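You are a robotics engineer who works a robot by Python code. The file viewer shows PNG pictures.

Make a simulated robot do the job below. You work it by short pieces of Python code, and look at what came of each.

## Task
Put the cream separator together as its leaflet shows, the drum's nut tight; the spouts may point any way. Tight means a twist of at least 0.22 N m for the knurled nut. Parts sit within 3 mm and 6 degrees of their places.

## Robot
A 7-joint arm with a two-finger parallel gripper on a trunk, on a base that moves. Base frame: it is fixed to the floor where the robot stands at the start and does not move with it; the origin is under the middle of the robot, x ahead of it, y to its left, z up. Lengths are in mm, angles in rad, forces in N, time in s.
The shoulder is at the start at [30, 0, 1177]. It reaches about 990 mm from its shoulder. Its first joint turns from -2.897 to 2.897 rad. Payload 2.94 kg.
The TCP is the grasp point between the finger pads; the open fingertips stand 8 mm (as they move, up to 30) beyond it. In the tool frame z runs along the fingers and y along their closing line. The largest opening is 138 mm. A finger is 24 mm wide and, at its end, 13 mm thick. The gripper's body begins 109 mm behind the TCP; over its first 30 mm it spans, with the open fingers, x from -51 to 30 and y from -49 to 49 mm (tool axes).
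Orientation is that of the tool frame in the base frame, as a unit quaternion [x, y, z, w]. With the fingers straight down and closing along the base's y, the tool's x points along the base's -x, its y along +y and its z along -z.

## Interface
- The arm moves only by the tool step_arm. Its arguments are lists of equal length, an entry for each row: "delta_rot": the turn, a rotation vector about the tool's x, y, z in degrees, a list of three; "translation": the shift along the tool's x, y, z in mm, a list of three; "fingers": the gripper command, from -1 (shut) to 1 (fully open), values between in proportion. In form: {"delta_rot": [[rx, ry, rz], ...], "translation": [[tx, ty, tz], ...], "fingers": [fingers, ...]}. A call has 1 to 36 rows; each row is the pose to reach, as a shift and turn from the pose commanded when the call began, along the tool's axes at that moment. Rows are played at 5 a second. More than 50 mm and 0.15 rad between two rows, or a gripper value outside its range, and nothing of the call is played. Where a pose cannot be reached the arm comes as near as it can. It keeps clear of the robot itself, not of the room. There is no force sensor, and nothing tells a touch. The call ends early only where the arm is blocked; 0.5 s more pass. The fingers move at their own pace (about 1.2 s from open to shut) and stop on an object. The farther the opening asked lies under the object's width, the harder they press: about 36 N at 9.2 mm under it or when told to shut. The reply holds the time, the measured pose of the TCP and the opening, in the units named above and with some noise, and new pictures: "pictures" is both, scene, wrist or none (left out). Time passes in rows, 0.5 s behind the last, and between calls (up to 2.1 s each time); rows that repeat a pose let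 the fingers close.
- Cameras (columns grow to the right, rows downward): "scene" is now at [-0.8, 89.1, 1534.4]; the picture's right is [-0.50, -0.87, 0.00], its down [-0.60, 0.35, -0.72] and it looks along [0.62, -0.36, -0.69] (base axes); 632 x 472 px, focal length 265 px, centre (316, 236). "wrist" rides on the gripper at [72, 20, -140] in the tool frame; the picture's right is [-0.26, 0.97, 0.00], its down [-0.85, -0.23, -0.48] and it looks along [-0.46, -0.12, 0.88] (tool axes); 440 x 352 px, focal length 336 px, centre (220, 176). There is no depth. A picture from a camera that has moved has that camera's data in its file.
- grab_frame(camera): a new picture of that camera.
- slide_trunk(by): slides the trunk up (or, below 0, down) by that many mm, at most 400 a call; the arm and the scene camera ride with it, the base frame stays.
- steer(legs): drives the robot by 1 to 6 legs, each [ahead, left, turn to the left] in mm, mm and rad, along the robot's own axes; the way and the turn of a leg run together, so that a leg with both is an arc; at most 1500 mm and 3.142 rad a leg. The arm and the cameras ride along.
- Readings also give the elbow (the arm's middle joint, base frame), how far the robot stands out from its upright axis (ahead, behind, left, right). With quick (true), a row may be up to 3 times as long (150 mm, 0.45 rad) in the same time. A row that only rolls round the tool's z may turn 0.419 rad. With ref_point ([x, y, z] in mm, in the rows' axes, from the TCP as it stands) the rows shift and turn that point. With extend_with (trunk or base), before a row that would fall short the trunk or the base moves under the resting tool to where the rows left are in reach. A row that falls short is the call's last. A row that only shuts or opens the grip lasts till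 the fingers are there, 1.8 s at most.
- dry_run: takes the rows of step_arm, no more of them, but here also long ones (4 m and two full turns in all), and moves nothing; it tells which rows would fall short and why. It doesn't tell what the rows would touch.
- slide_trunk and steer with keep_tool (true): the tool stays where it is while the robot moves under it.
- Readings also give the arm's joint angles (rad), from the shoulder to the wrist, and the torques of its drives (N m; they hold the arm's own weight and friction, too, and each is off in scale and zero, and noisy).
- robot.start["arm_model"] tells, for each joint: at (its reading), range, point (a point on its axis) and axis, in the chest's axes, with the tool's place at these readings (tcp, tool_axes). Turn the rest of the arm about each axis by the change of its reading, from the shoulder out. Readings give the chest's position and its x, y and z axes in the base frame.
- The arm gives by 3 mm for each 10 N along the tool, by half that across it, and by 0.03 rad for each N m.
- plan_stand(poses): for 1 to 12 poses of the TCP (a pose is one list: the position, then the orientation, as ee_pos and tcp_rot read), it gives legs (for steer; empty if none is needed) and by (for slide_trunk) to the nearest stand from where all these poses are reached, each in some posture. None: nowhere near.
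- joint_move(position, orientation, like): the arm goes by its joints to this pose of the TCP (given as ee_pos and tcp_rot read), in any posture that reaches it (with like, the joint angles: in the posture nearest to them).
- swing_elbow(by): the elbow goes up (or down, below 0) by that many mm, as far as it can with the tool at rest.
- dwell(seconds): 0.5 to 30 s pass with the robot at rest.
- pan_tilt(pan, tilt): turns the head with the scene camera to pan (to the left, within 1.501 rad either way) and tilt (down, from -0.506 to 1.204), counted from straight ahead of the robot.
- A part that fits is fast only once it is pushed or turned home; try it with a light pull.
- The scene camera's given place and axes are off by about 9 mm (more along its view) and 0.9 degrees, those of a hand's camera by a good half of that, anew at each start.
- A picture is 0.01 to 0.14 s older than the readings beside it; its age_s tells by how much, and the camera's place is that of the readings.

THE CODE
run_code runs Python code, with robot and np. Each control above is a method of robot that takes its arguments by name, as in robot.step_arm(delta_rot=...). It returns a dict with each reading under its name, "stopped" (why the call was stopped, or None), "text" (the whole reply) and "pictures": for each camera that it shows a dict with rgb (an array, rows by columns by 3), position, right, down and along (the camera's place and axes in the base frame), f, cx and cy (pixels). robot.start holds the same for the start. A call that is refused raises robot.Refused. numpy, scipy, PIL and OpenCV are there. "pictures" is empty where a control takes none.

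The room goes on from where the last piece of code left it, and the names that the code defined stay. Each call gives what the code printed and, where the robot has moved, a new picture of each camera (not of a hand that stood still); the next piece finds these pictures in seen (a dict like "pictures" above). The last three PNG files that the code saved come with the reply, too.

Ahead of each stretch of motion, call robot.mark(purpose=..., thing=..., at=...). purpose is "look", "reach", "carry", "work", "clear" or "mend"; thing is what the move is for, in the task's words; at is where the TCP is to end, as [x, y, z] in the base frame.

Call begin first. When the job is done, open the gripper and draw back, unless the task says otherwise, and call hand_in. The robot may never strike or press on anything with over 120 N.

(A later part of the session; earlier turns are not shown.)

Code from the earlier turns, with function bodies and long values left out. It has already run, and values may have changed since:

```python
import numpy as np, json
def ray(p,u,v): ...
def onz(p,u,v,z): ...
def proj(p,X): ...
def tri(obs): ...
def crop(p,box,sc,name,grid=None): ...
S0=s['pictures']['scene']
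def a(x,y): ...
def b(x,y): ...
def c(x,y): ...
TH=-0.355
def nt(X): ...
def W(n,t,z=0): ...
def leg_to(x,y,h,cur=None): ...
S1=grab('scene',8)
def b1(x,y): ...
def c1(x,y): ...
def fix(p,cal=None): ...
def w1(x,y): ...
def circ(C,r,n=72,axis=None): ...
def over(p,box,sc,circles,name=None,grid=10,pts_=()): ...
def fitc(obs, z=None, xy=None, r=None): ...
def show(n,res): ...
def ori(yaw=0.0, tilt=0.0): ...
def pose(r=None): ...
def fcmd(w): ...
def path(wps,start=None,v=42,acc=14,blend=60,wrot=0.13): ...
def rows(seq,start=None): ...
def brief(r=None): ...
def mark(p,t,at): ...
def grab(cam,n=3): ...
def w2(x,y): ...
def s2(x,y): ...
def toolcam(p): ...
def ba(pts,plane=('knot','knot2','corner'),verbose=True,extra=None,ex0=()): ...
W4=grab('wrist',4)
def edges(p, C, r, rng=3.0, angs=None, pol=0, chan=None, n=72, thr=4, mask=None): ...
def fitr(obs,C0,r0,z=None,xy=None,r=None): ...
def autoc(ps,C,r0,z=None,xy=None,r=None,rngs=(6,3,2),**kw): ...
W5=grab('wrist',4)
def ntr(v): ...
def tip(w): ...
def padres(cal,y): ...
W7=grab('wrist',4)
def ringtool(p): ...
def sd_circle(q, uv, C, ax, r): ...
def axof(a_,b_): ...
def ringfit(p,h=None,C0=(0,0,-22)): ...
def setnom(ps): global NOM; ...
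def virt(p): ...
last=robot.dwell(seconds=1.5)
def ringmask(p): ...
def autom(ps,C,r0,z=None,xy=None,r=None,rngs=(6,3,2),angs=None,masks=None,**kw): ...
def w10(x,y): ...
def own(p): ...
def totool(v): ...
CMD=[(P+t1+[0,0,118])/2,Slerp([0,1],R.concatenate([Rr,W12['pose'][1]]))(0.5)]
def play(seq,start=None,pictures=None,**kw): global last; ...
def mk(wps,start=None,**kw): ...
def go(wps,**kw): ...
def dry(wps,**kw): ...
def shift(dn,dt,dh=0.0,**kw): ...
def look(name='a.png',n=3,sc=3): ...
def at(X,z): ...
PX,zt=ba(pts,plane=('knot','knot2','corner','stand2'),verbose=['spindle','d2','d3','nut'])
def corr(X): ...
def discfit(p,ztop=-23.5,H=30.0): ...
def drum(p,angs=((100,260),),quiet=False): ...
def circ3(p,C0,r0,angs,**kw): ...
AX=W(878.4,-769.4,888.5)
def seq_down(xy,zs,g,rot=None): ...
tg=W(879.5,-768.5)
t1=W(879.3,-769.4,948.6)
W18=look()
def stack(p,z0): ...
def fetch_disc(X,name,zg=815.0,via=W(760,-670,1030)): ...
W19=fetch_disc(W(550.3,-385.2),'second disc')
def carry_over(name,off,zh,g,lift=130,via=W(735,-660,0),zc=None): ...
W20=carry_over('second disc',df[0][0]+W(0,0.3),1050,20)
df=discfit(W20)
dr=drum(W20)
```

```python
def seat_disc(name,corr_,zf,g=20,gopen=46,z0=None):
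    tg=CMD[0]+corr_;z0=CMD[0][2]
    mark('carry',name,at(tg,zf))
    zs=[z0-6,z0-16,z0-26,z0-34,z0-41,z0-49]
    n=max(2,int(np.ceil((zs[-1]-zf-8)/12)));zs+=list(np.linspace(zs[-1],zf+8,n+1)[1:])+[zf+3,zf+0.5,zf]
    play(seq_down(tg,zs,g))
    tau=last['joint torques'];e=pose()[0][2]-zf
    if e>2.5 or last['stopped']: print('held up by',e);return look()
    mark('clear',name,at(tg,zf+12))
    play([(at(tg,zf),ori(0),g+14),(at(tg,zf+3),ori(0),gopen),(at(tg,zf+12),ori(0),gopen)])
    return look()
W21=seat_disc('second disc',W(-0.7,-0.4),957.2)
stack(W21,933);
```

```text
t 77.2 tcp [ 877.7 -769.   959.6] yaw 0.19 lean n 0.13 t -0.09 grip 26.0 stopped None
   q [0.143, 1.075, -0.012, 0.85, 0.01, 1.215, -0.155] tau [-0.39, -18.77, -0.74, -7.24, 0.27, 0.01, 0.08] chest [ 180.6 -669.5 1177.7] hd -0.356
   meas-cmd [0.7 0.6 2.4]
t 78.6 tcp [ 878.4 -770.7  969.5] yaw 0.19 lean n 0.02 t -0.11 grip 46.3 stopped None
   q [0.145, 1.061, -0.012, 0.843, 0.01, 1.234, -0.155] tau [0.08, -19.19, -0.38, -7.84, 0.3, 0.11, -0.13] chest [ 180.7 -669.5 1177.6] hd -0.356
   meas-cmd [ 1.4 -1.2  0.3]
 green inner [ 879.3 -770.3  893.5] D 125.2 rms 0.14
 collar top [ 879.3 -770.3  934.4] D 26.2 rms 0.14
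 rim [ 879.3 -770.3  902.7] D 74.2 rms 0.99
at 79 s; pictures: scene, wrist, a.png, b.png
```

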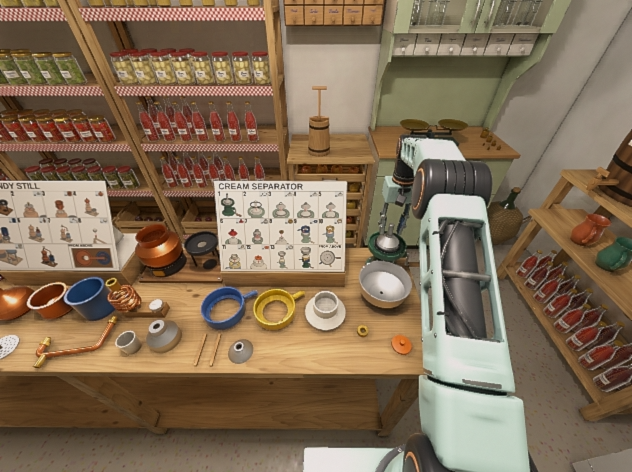

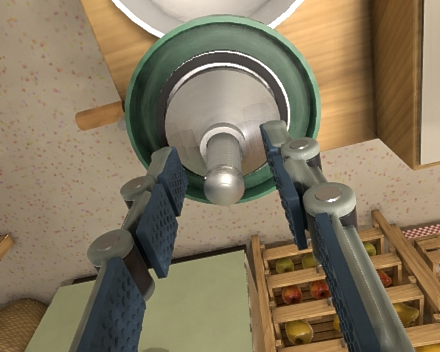

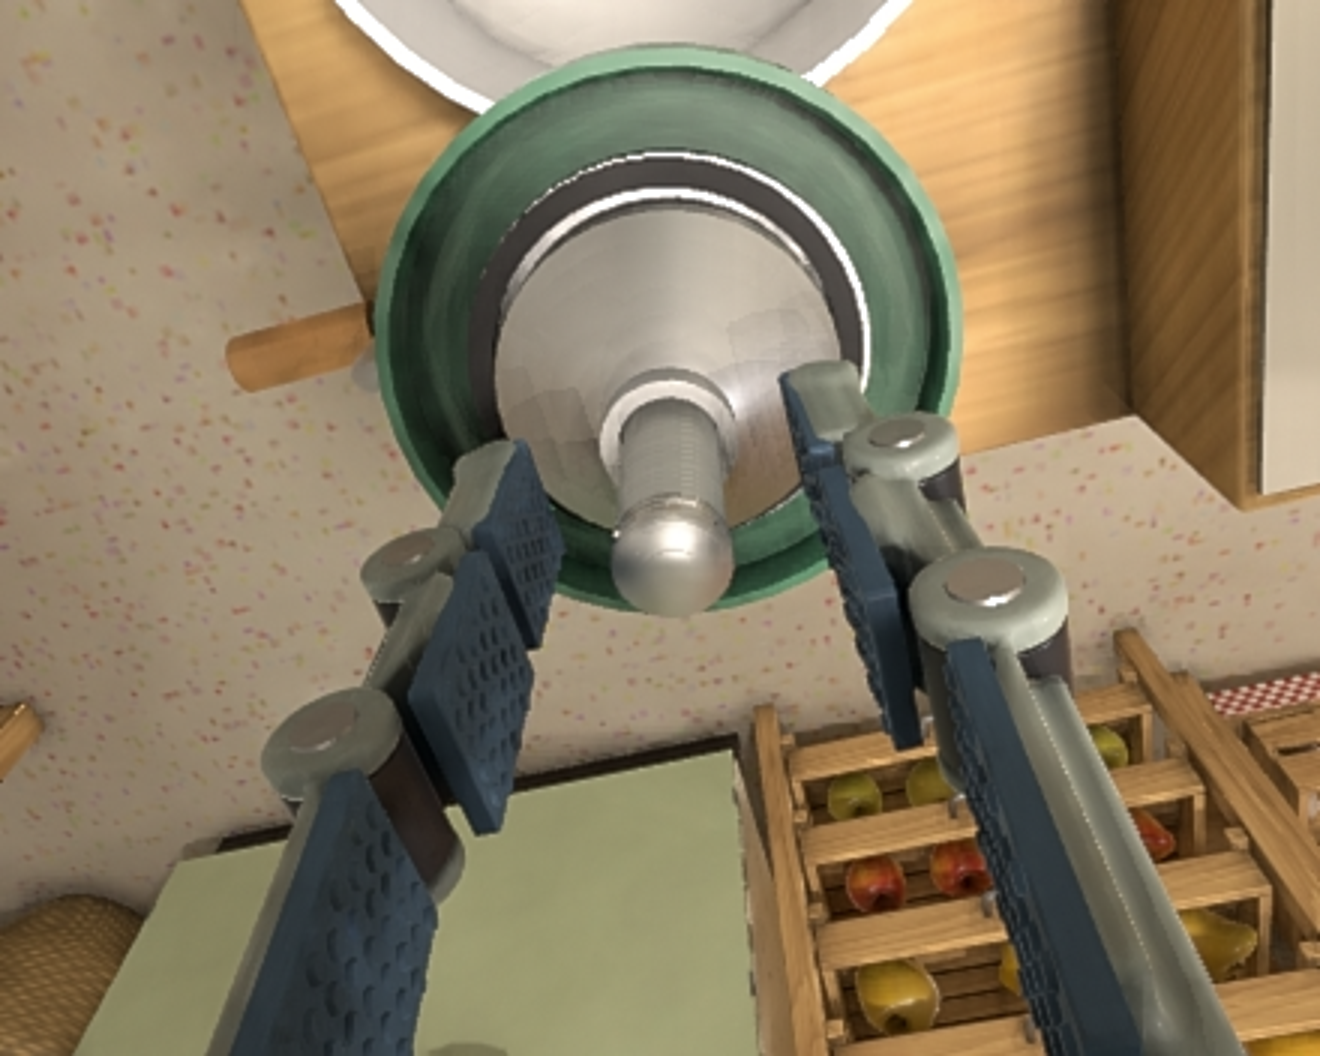

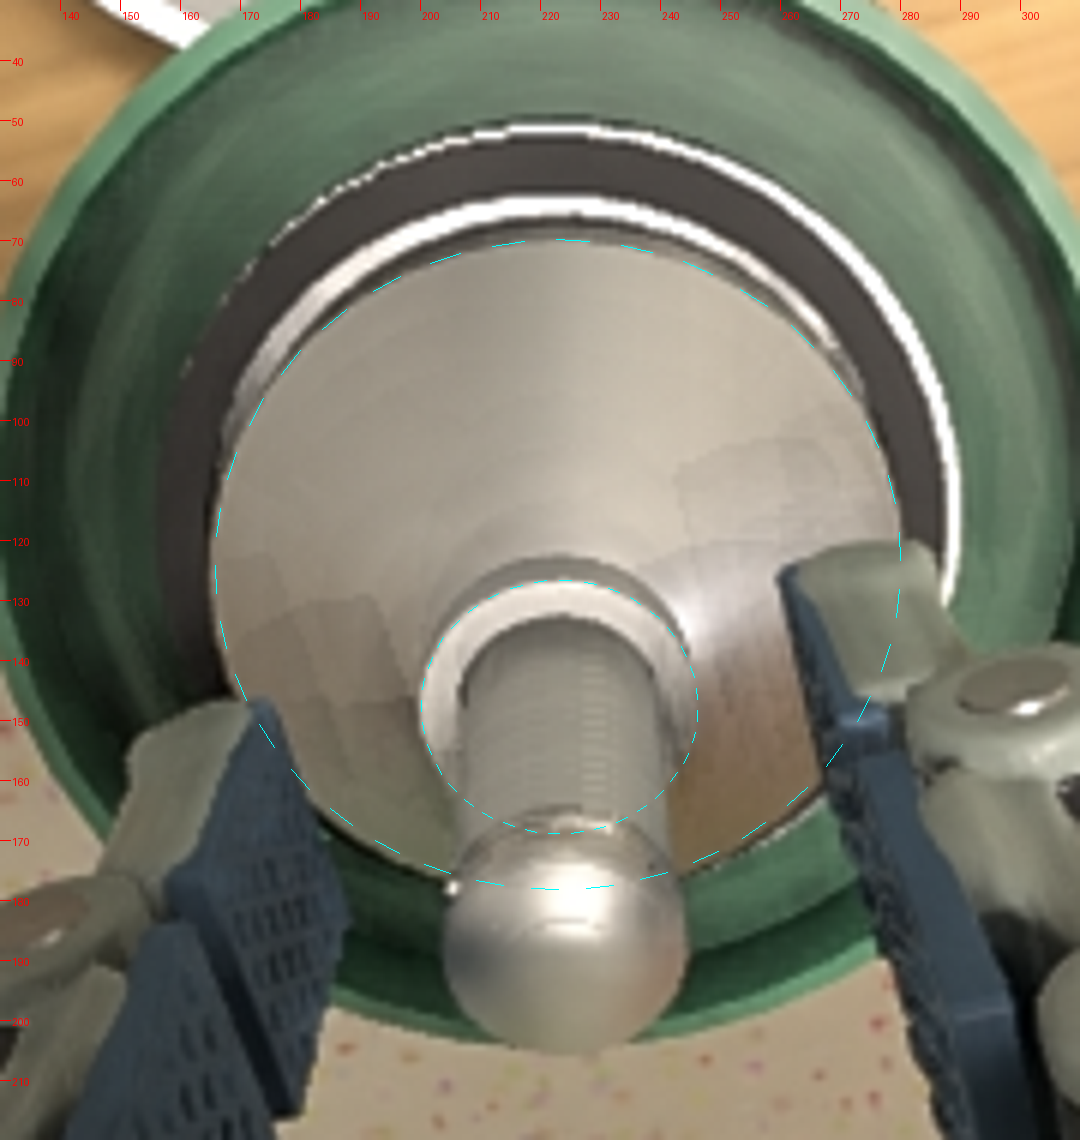

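```python
W22=fetch_disc(W(551.0,-297.0),'third disc',via=W(750,-650,1030))
df=discfit(W22)
assert 24<last['grip_width']<27.5 and np.abs(df[0][0][:2]).max()<3
W23=carry_over('third disc',df[0][0]+W(0.4,0.3),1050,20,via=W(725,-640))
df=discfit(W23);dr=drum(W23)
dd=at(pose()[0]+df[0][0]-dr[0],0);print('disc - drum',nt(dd))
```

```text
t 84.2 tcp [ 551.9 -298.1  813.2] yaw 0.19 lean n 0.27 t -0.18 grip 26.1 stopped None
   q [-0.815, 0.902, 0.024, 1.731, -0.051, 0.508, 0.873] tau [0.24, -15.98, -1.14, -4.44, 0.24, 0.07, 0.03] chest [ 180.8 -669.5 1177.6] hd -0.356
   meas-cmd [ 0.9 -1.1 -1.8]
 collar hole [ -0.7  -0.5 -23.5] D 19.4 rms 0.14
 collar out [ -0.8  -0.3 -23.5] D 26.2 rms 0.1
 base [ -1.3  -0.3 -52.8] D 74.2 rms 0.17
t 89.5 tcp [ 877.9 -769.1 1049.7] yaw 0.19 lean n 0.36 t -0.05 grip 26.1 stopped None
   q [0.124, 1.0, -0.058, 0.731, 0.049, 1.407, -0.166] tau [-0.13, -19.87, -1.41, -7.87, 0.2, 0.08, 0.09] chest [ 180.9 -669.5 1177.6] hd -0.356
   meas-cmd [-0.8  0.1 -0.3]
 collar hole [ -0.8  -0.4 -23.5] D 19.4 rms 0.08
 collar out [ -0.9  -0.4 -23.5] D 26.2 rms 0.1
 base [ -1.3  -0.3 -53.1] D 74.2 rms 0.22
 green inner [ 878.7 -770.3  893.5] D 125.1 rms 0.1
disc - drum [-1.6  0.7  0. ]
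at 89 s; pictures: scene, wrist, a.png, b.png
```

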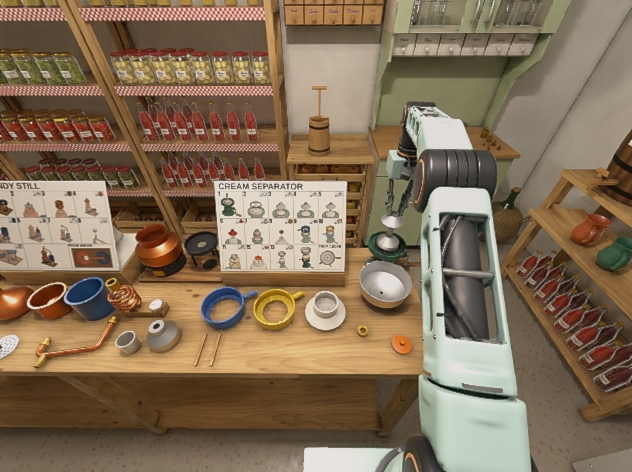

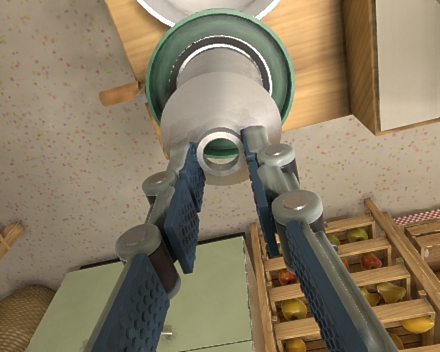

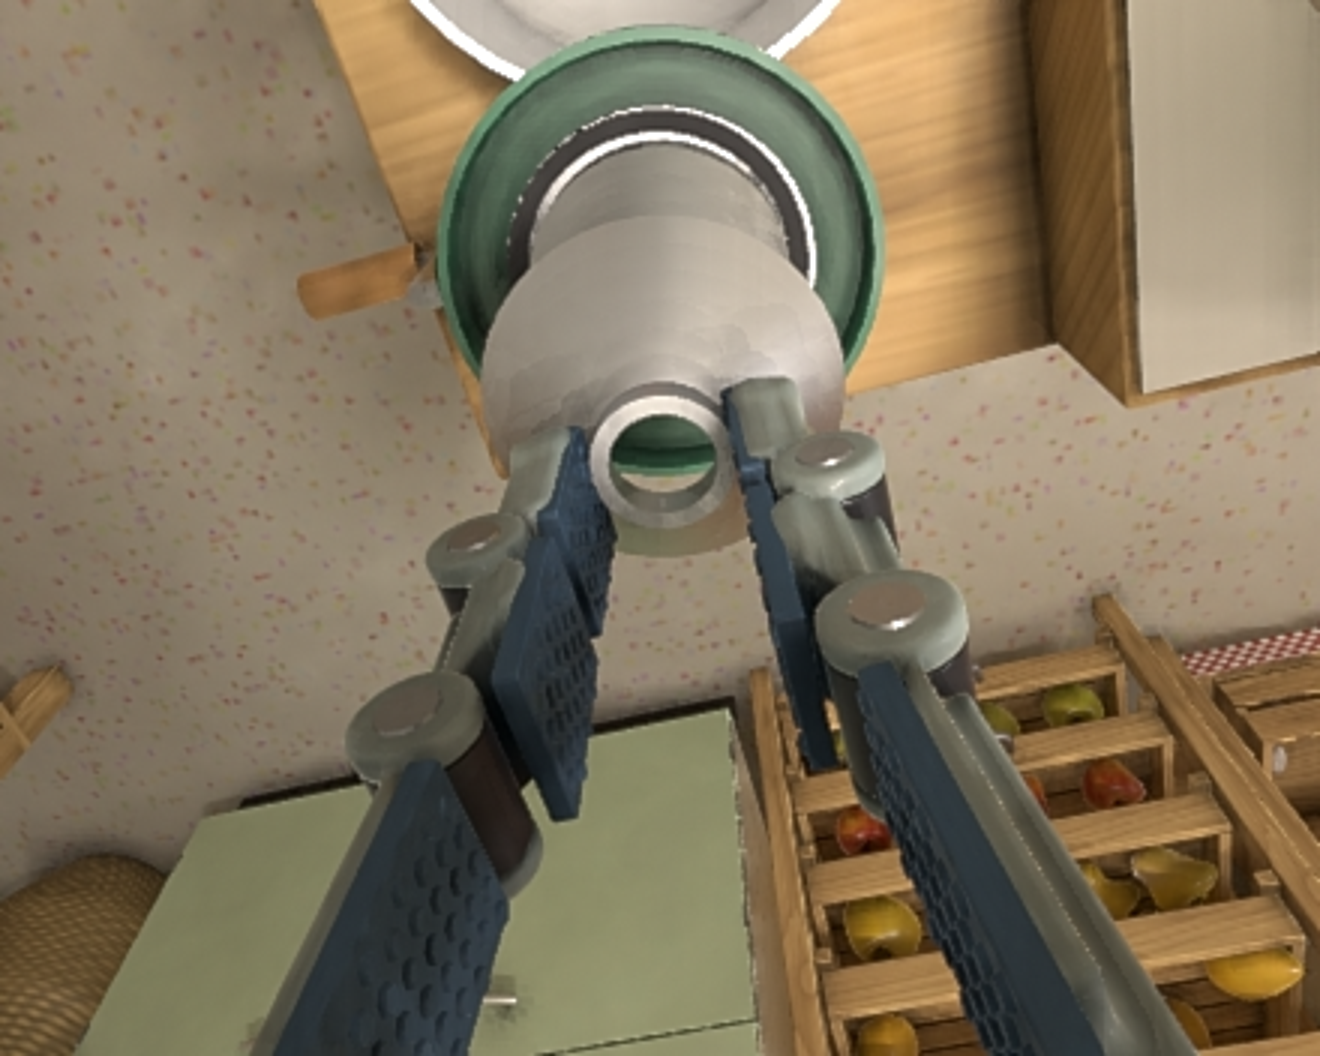

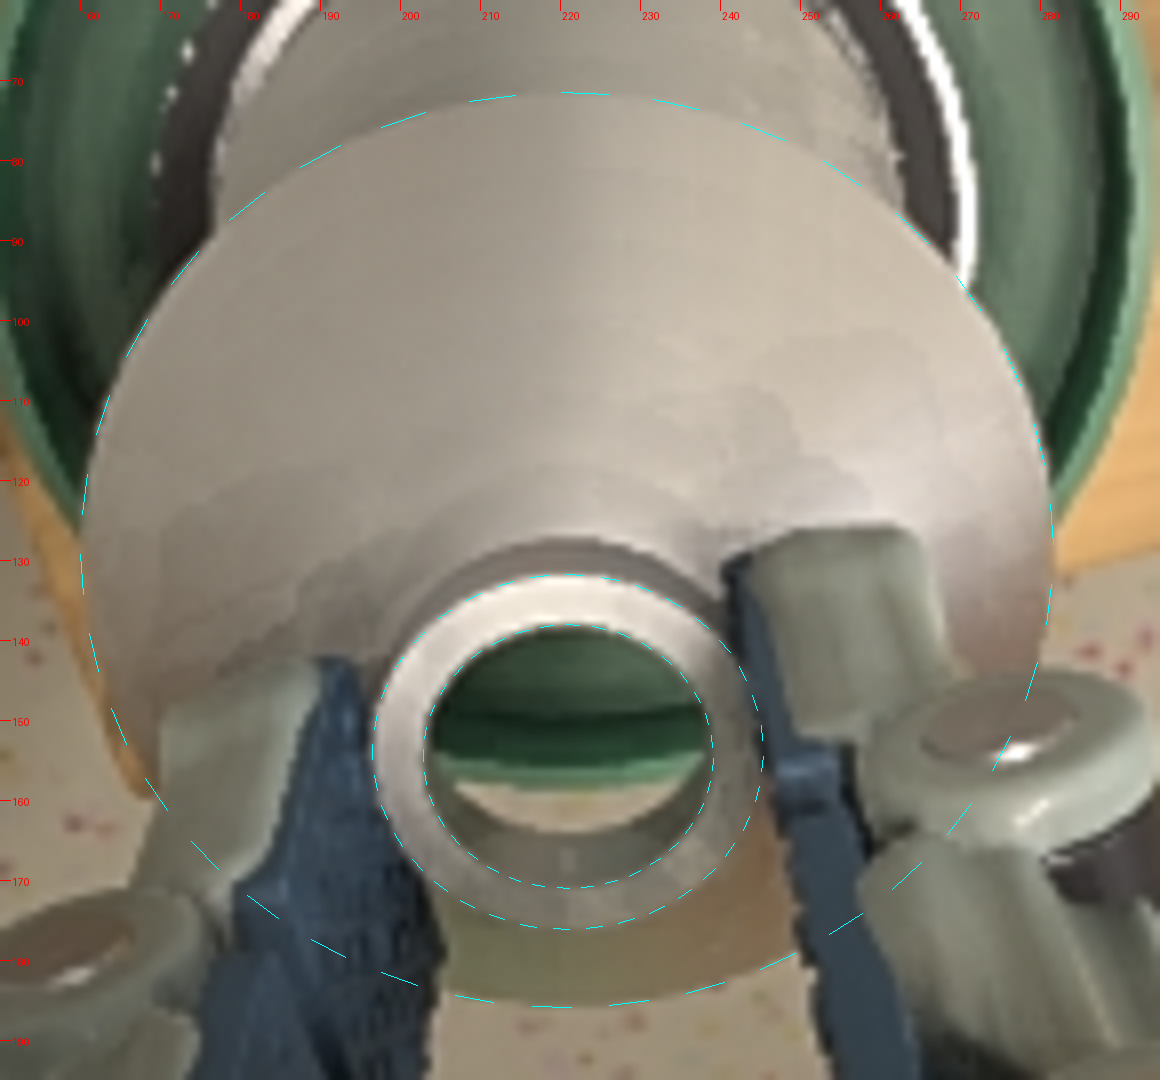

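```python
W24=seat_disc('third disc',W(0.7,-0.5),966.0)
stack(W24,942);
show('red top',autom([W4,W5,W7],PX['red'],13,rngs=(3,2),angs=[[(-70,70)]]*3,chan=(1,-1,0),pol=-1))
show('red hole',autom([W4,W5,W7],PX['red'],9.7,rngs=(3,2),chan=(1,0,0),pol=1))
show('red base',autom([W4,W5],at(PX['red'],zt+1),37,rngs=(4,2,2),angs=[[(70,290)]]*2,chan=(0,1,0),pol=1))
```

```text
t 92.0 tcp [ 879.7 -769.3  967.8] yaw 0.19 lean n 0.27 t -0.18 grip 26.1 stopped None
   q [0.124, 1.07, -0.054, 0.833, 0.049, 1.236, -0.168] tau [0.28, -17.69, -0.85, -5.96, 0.3, -0.03, 0.01] chest [ 180.5 -669.5 1177.7] hd -0.356
   meas-cmd [0.4 0.4 1.8]
t 93.2 tcp [ 879.5 -769.9  978.9] yaw 0.19 lean n 0.27 t -0.18 grip 45.5 stopped None
   q [0.126, 1.063, -0.054, 0.815, 0.049, 1.26, -0.169] tau [0.32, -19.17, -0.95, -7.47, 0.27, 0.18, -0.03] chest [ 180.6 -669.5 1177.6] hd -0.356
   meas-cmd [ 0.1 -0.2  0.9]
 green inner [ 877.3 -769.6  893.5] D 125.2 rms 0.13
 collar top [ 877.3 -769.6  945. ] D 26.2 rms 0.84
 rim [ 877.3 -769.6  913.1] D 74.2 rms 0.77
red top [708.2 616.  795. ] D 26.4 rms 0.27
red hole [707.7 615.9 795.5] D 19.0 rms 0.27
red base [708.  616.1 757.9] D 74.2 rms 0.09
at 93 s; pictures: scene, wrist, a.png, b.png
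```

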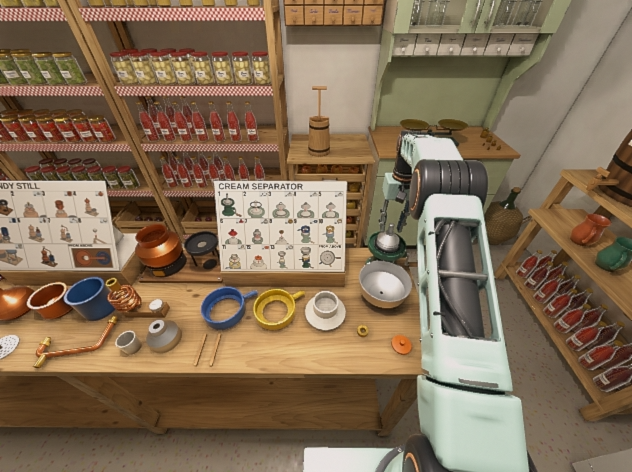

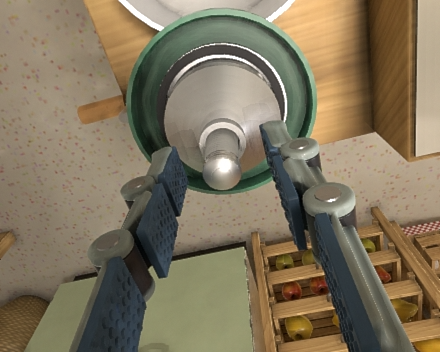

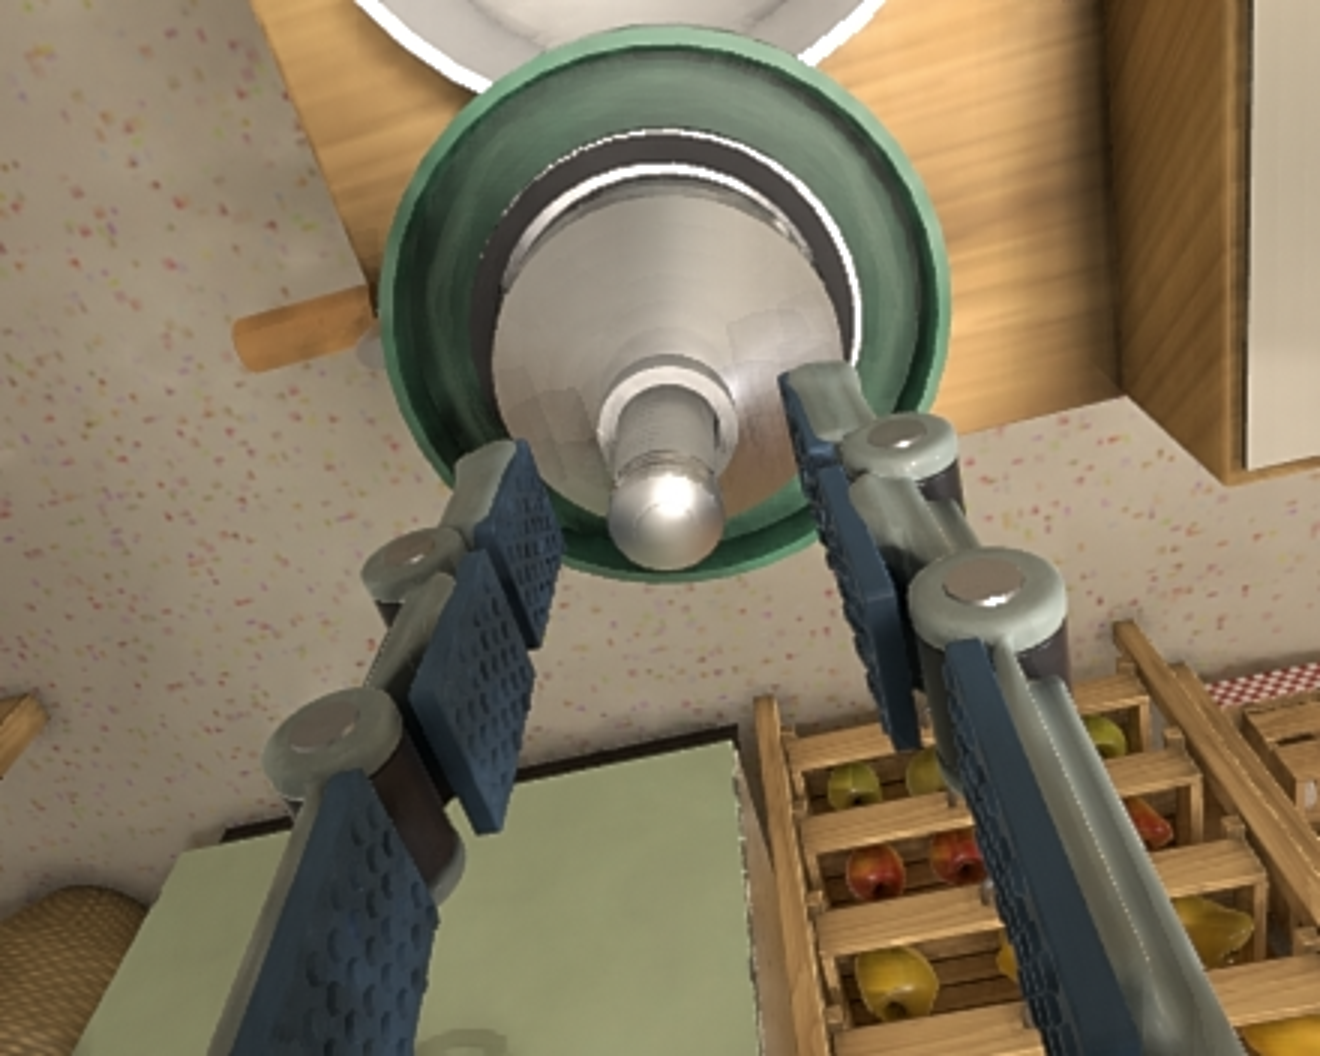

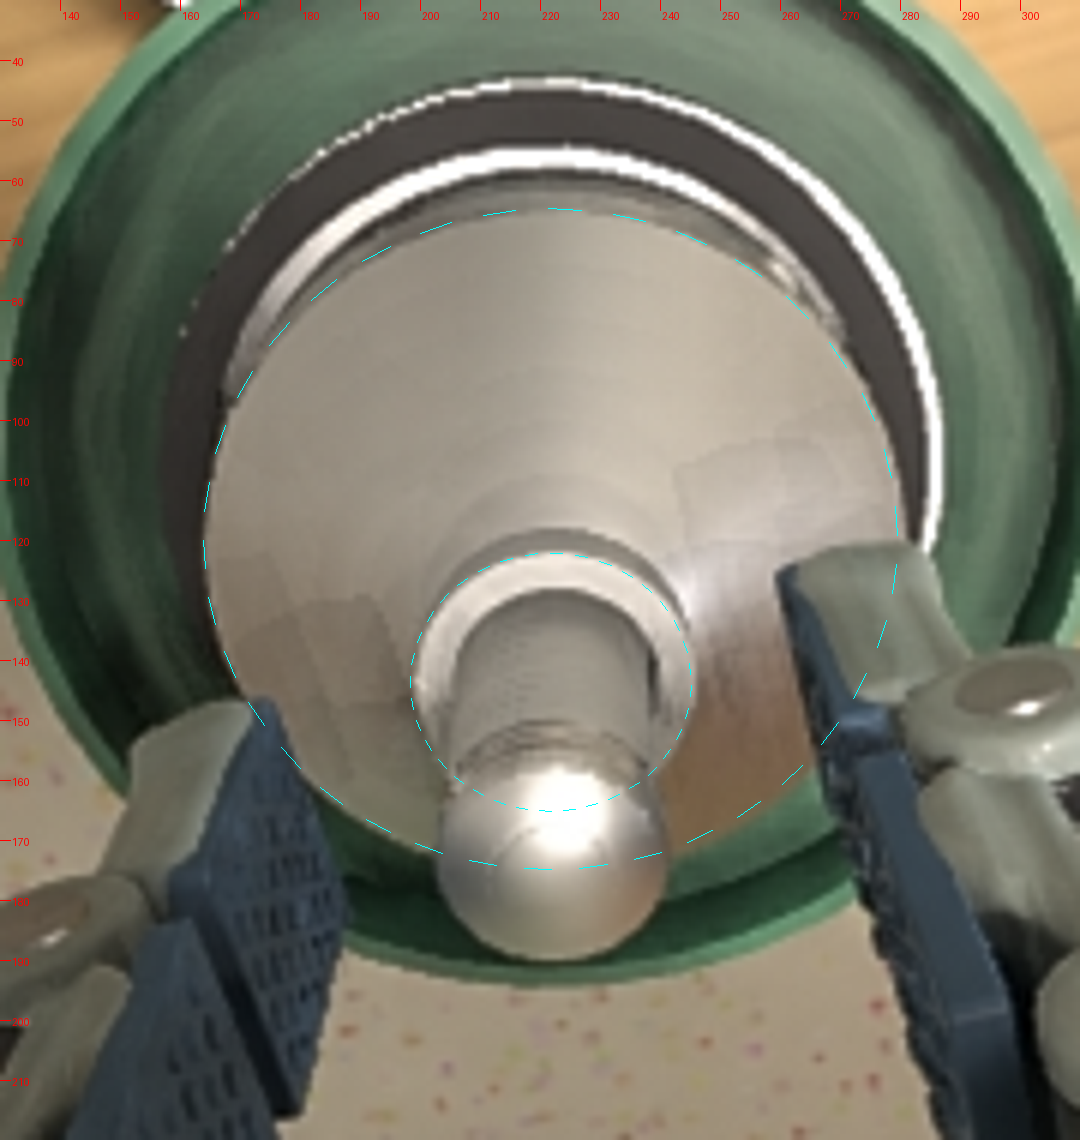

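```python
f4=fix(W4);f5=fix(W5)
print('purple edge',nt(onz(f4,*b(1007,300),765)),nt(onz(f4,*b(1135,380),835)),nt(onz(f5,*b(1238,490),765)))
print('copper edge',nt(onz(f4,*b(651,610),795)),nt(onz(f5,*b(672,920),795)))
print('coil top',tri([(fix(S0),*c(1163,398)),(fix(S1),*c1(28,35))])[0].round(),)
RED=W(708,616,795)
mark('reach','red top disc',at(RED,1000))
P=CMD[0].copy()
go([(at(P,1040),ori(0),46),(W(750,-660,1040),ori(0)),(W(706,-265,1000),ori(0))],blend=60,v=45,acc=12)
shift(0,616+265)
W25=look()
```

```text
purple edge [637.3 681.7 765. ] [643.9 695.4 835. ] [636.5 684.5 765. ]
copper edge [705.6 536.3 795. ] [701.7 537.7 795. ]
coil top [ 647. -167.  933.]
t 97.0 tcp [ 705.3 -264.8  997. ] yaw -0.05 lean n 0.17 t -0.32 grip 45.5 stopped None
   q [-0.684, 0.902, 0.012, 1.066, -0.017, 1.171, 0.698] tau [0.8, -19.22, -0.31, -7.29, 0.39, 0.05, -0.09] chest [ 180.9 -669.6 1177.6] hd -0.356
   meas-cmd [-0.7  0.2 -3. ]
t 105.2 tcp [704.2 629.4 997.6] yaw 0.17 lean n 0.25 t -0.07 grip 45.5 stopped None
   q [-0.684, 0.901, 0.012, 1.068, -0.016, 1.169, 0.696] tau [0.66, -18.61, -1.0, -7.44, 0.23, 0.09, -0.07] chest [ 180.4  221.9 1177.4] hd -0.359
at 105 s; pictures: scene, wrist, a.png
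```

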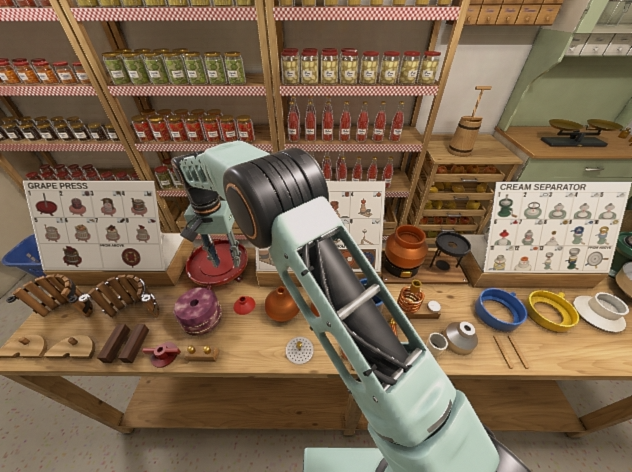

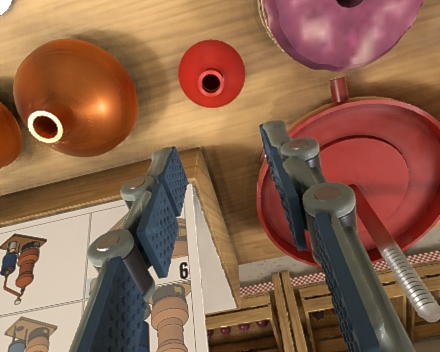

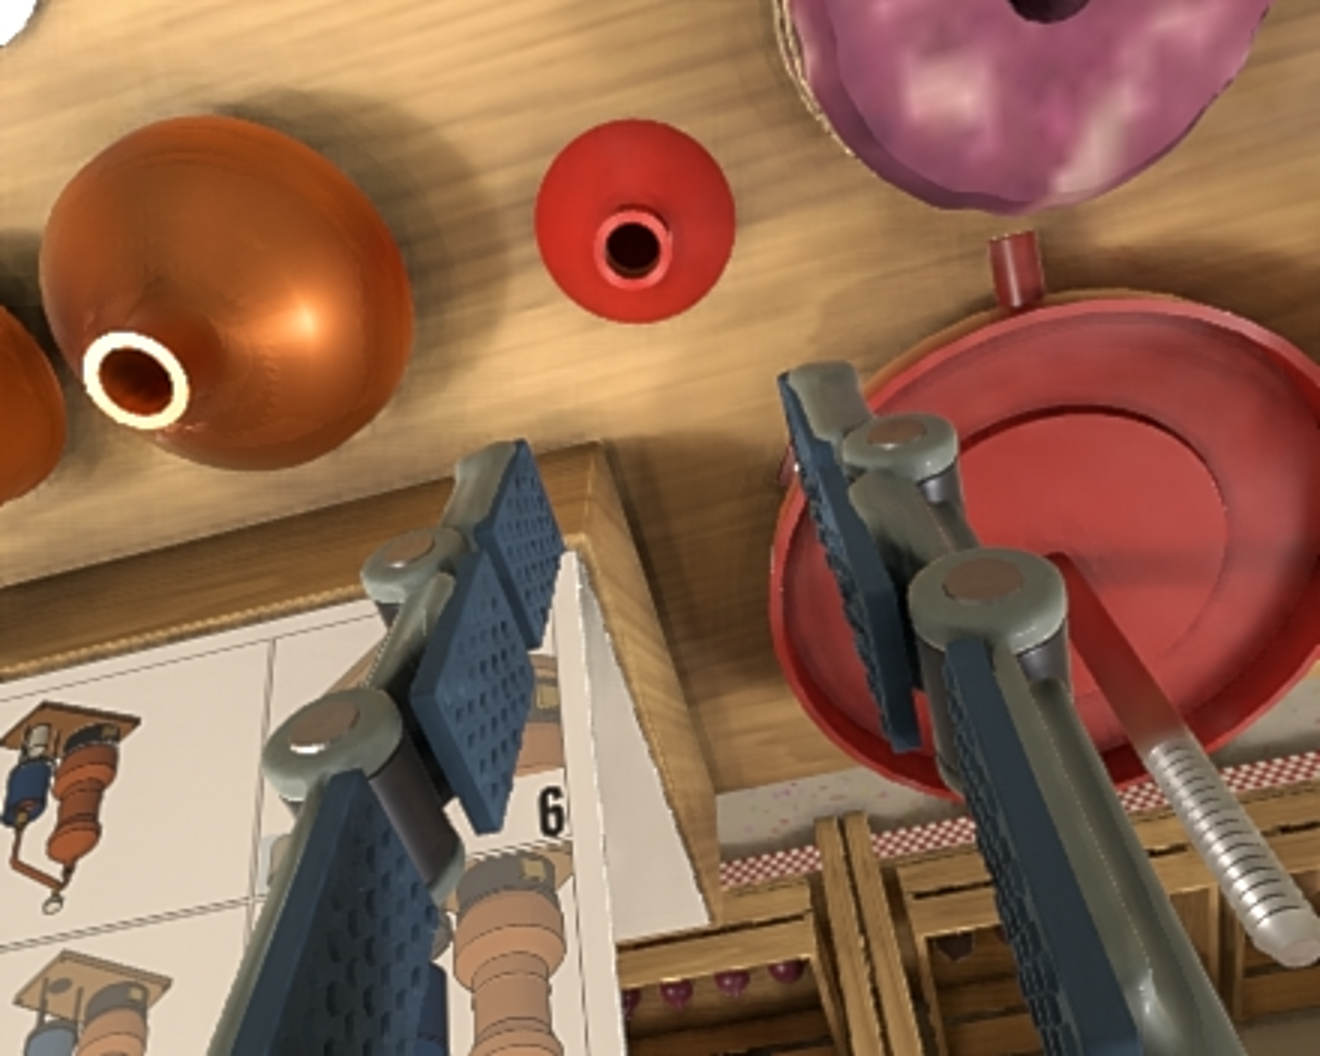

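```python
o=own(W25)
rt=show('red hole',circ3(o,RED,9.6,[(0,360)],z=795.3,rngs=(4,2),chan=(1,0,0),pol=1))
rb=show('red base',circ3(o,at(RED,758.5),37.1,[(0,360)],z=758.5,rngs=(4,2),chan=(0,1,0),pol=1))
print(nt(W25['position']),nt(o['position']))
X=(rt[0]+rb[0]+RED*2)/4;G=at(X,815.0);print(nt(G))
mark('reach','red top disc',G)
sq=mk([(at(X,930),ori(0),46),(at(X,840),ori(0),44)],v=40,acc=12)
sq=sq[:-1]+[(at(X,z),ori(0),g) for z,g in ((838,44),(827,40),(819,37),(815,35),(815,28),(815,20),(815,20))]
play(sq);W26=look()
```

```text
red hole [706.2 618.  795.3] D 18.7 rms 0.1
red base [706.  618.1 758.5] D 73.8 rms 0.06
[ 630.8  646.9 1137.5] [ 630.   648.5 1137.4]
[707. 617. 815.]
t 108.3 tcp [706.1 614.4 812.2] yaw 0.06 lean n 0.19 t -0.43 grip 25.9 stopped None
   q [-0.67, 1.173, 0.005, 1.101, -0.019, 0.867, 0.688] tau [-0.13, -19.05, -0.63, -6.71, 0.24, 0.08, -0.02] chest [ 180.5  221.7 1177.4] hd -0.359
   meas-cmd [-1.  -2.6 -2.8]
at 108 s; pictures: scene, wrist, a.png
```

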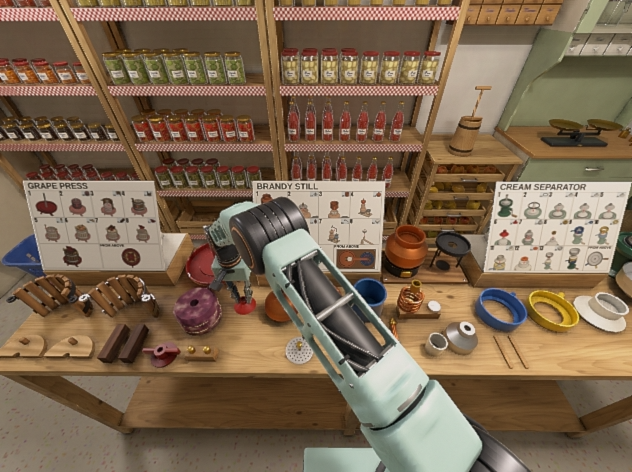

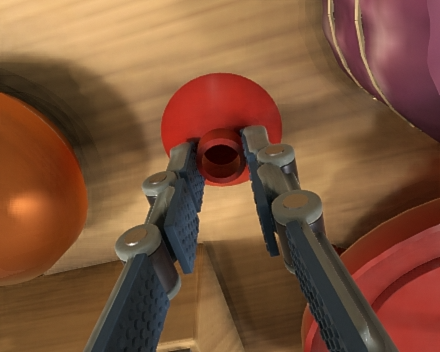

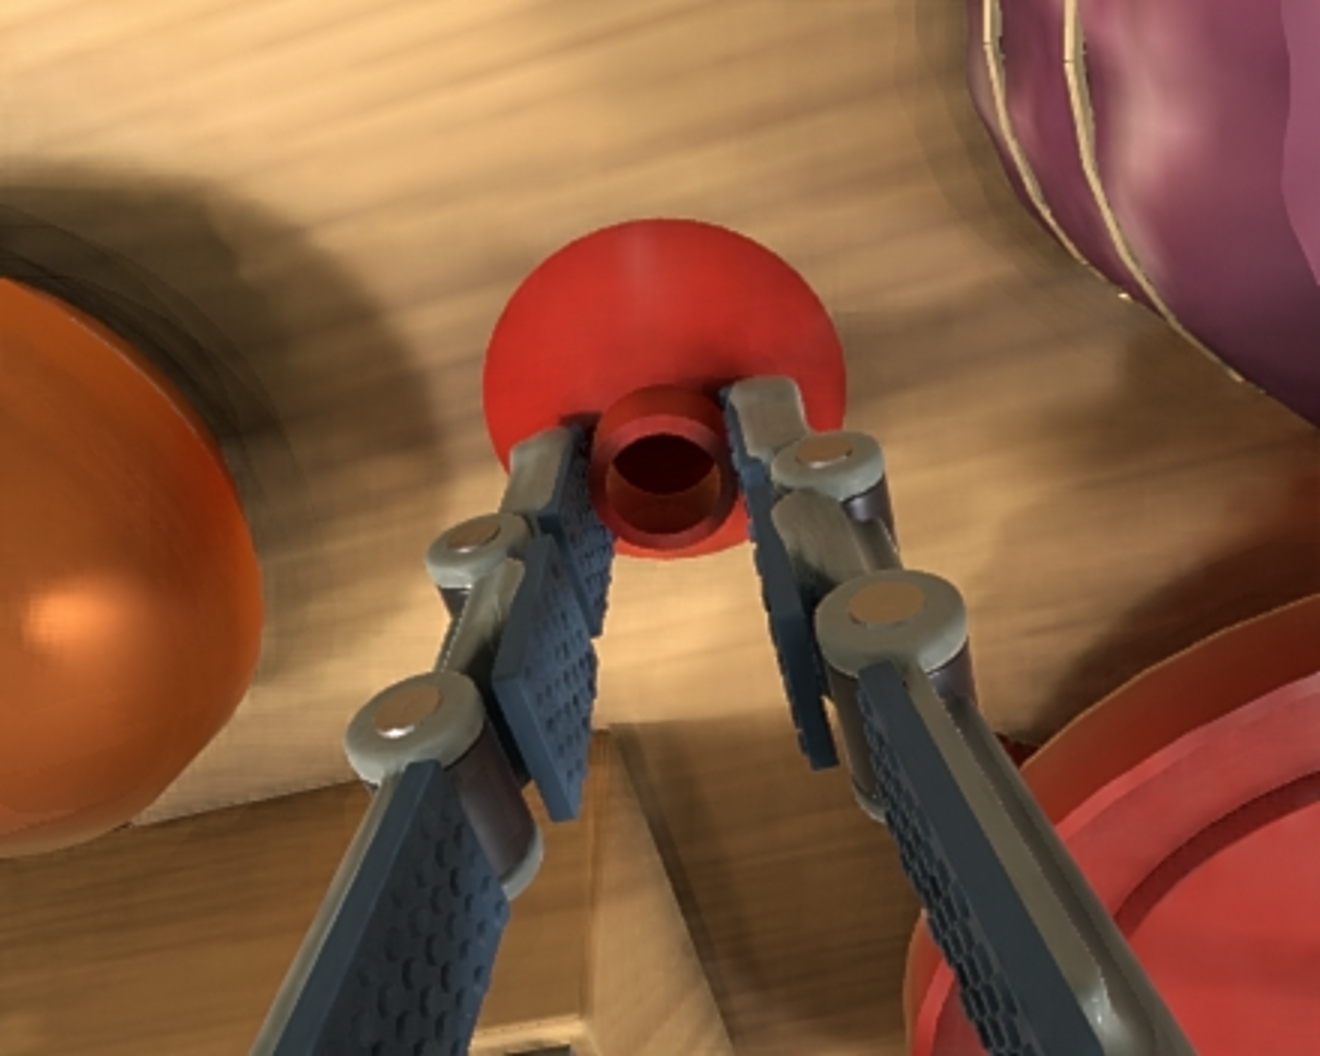

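```python
print(nt(PX['corner']))
mark('carry','red top disc',W(690,-769,1062))
P,Rr=pose();dp=CMD[0]-P
last=robot.slide_trunk(by=50);brief();CMD[0]=CMD[0]+[0,0,pose()[0][2]-P[2]]
CMD[0]=CMD[0]+np.array([0,0,-1.0])+W(0,-0.8)   # running offset between the tracked aim and the readings
P=CMD[0].copy()
go([(at(P,1010),ori(0),20),(W(700,400,1062),ori(0)),(W(690,78,1062),ori(0))],blend=100,v=44,acc=10)
x,y,h=last['robot x, y, heading'];cur=nt([x,y,0]);print(cur)
assert last['grip_width']>24
shift(190-cur[0],-628-cur[1],dh=TH-h)
W27=look()
```

```text
[ 490.4 -880.1  758.4]
t 109.5 tcp [706.7 614.6 861.5] yaw 0.06 lean n 0.19 t -0.43 grip 25.9 stopped None
   q [-0.668, 1.169, 0.009, 1.105, -0.024, 0.869, 0.689] tau [0.25, -19.78, -0.9, -6.61, 0.22, 0.19, -0.01] chest [ 179.8  221.5 1224.7] hd -0.359
t 113.8 tcp [ 687.8   76.8 1064.7] yaw 0.06 lean n 0.19 t -0.43 grip 25.9 stopped None
   q [0.222, 0.494, -0.087, 1.744, 0.045, 0.901, -0.325] tau [-0.53, -13.14, -1.53, -6.61, 0.13, 0.05, 0.08] chest [ 179.9  221.5 1224.7] hd -0.359
   meas-cmd [-2.2 -1.2  2.7]
[182.8 222.    0. ]
t 121.6 tcp [ 693.7 -775.5 1065.5] yaw -0.39 lean n 0.31 t -0.41 grip 25.9 stopped None
   q [0.222, 0.492, -0.087, 1.745, 0.044, 0.899, -0.323] tau [-0.07, -13.47, -1.29, -6.85, 0.22, 0.17, -0.02] chest [ 188.7 -628.5 1224.4] hd -0.358
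at 122 s; pictures: scene, wrist, a.png
```

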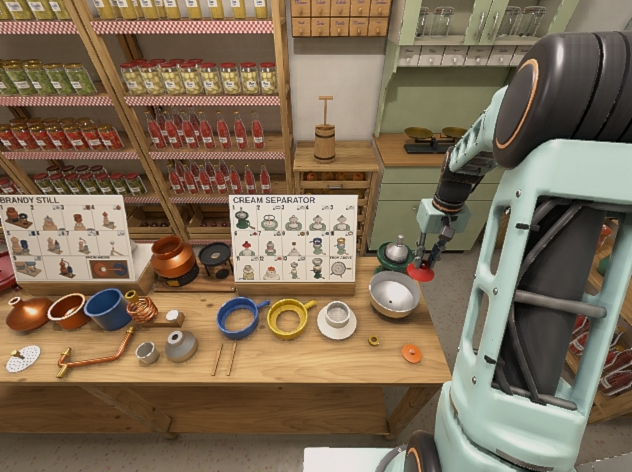

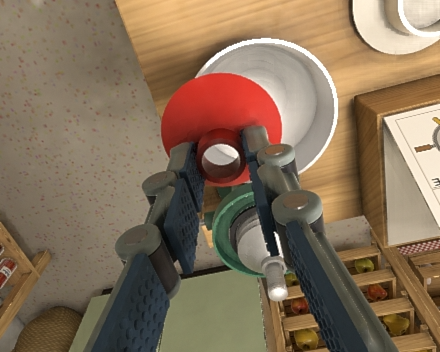

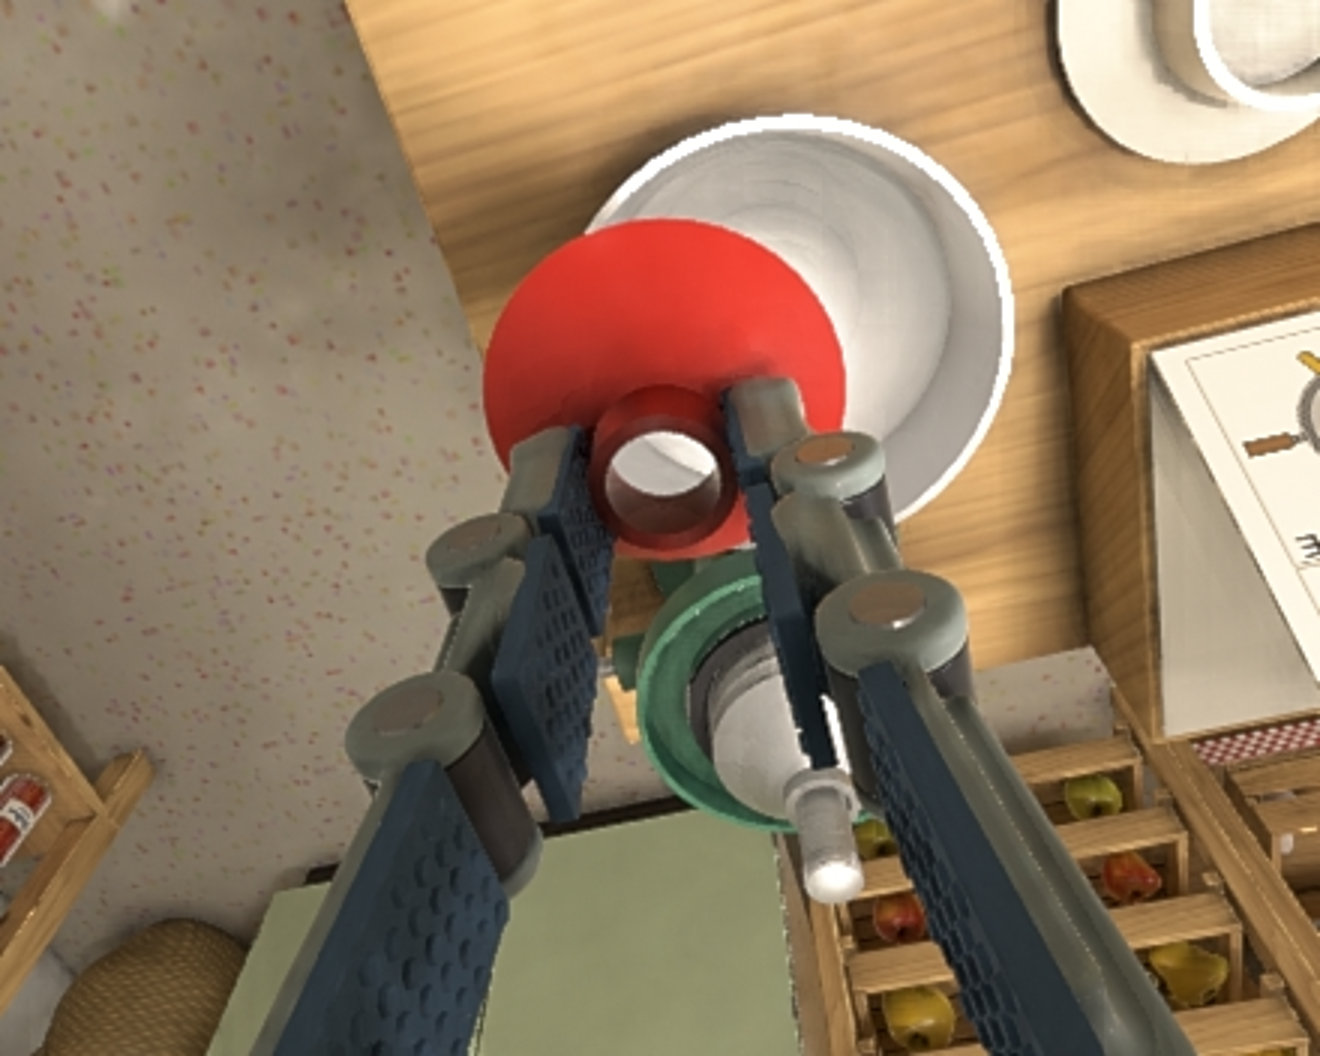

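```python
print(nt(pose()[0]-CMD[0]))
CMD[0]=CMD[0]+W(-1.3,-0.8,2.0)
def redfit(p,ztop=-17.0):
    v=virt(p)
    t_=show(' red hole',circ3(v,[0,0,ztop],9.7,[(-70,70),(140,220)],z=ztop,rngs=(3,2)))
    b_=show(' red base',circ3(v,[0,0,ztop-36.5],37.1,[(110,260),(-12,20)],r=37.1,rngs=(4,2),chan=(1,-1,0),pol=-1))
    over(v,(150,60,295,195),8,[(t_[0],t_[1]),(b_[0],b_[1])],'b.png')
    return t_,b_
rf=redfit(W27)
T=at(AX-rf[0][0],1050);mark('carry','red top disc',T)
go([(at(T,1062)+W(-40,0),ori(0),20),(T,ori(0))],v=36,acc=9)
W28=look();rf=redfit(W28);dr=drum(W28)
dd=at(pose()[0]+rf[0][0]-dr[0],0);print('disc - drum',nt(dd))
```

```text
[-2.2 -1.2  2.7]
 red hole [ -0.1  -0.6 -17. ] D 19.9 rms 0.11
 red base [ -0.5  -0.3 -53.2] D 74.2 rms 0.17
t 123.8 tcp [ 878.7 -769.3 1051.1] yaw 0.06 lean n 0.31 t -0.41 grip 25.9 stopped None
   q [0.178, 1.031, -0.065, 0.803, 0.052, 1.3, -0.23] tau [-0.04, -19.39, -1.02, -7.65, 0.32, 0.11, 0.01] chest [ 188.6 -628.  1224.4] hd -0.358
   meas-cmd [ 0.2 -0.5  1.1]
 red hole [  0.1  -0.6 -17. ] D 19.6 rms 0.13
 red base [ -0.7  -0.3 -53.4] D 74.2 rms 0.14
 green inner [ 879.1 -770.3  893.5] D 125.1 rms 0.07
disc - drum [-0.3  0.4  0. ]
at 124 s; pictures: scene, wrist, a.png, b.png
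```

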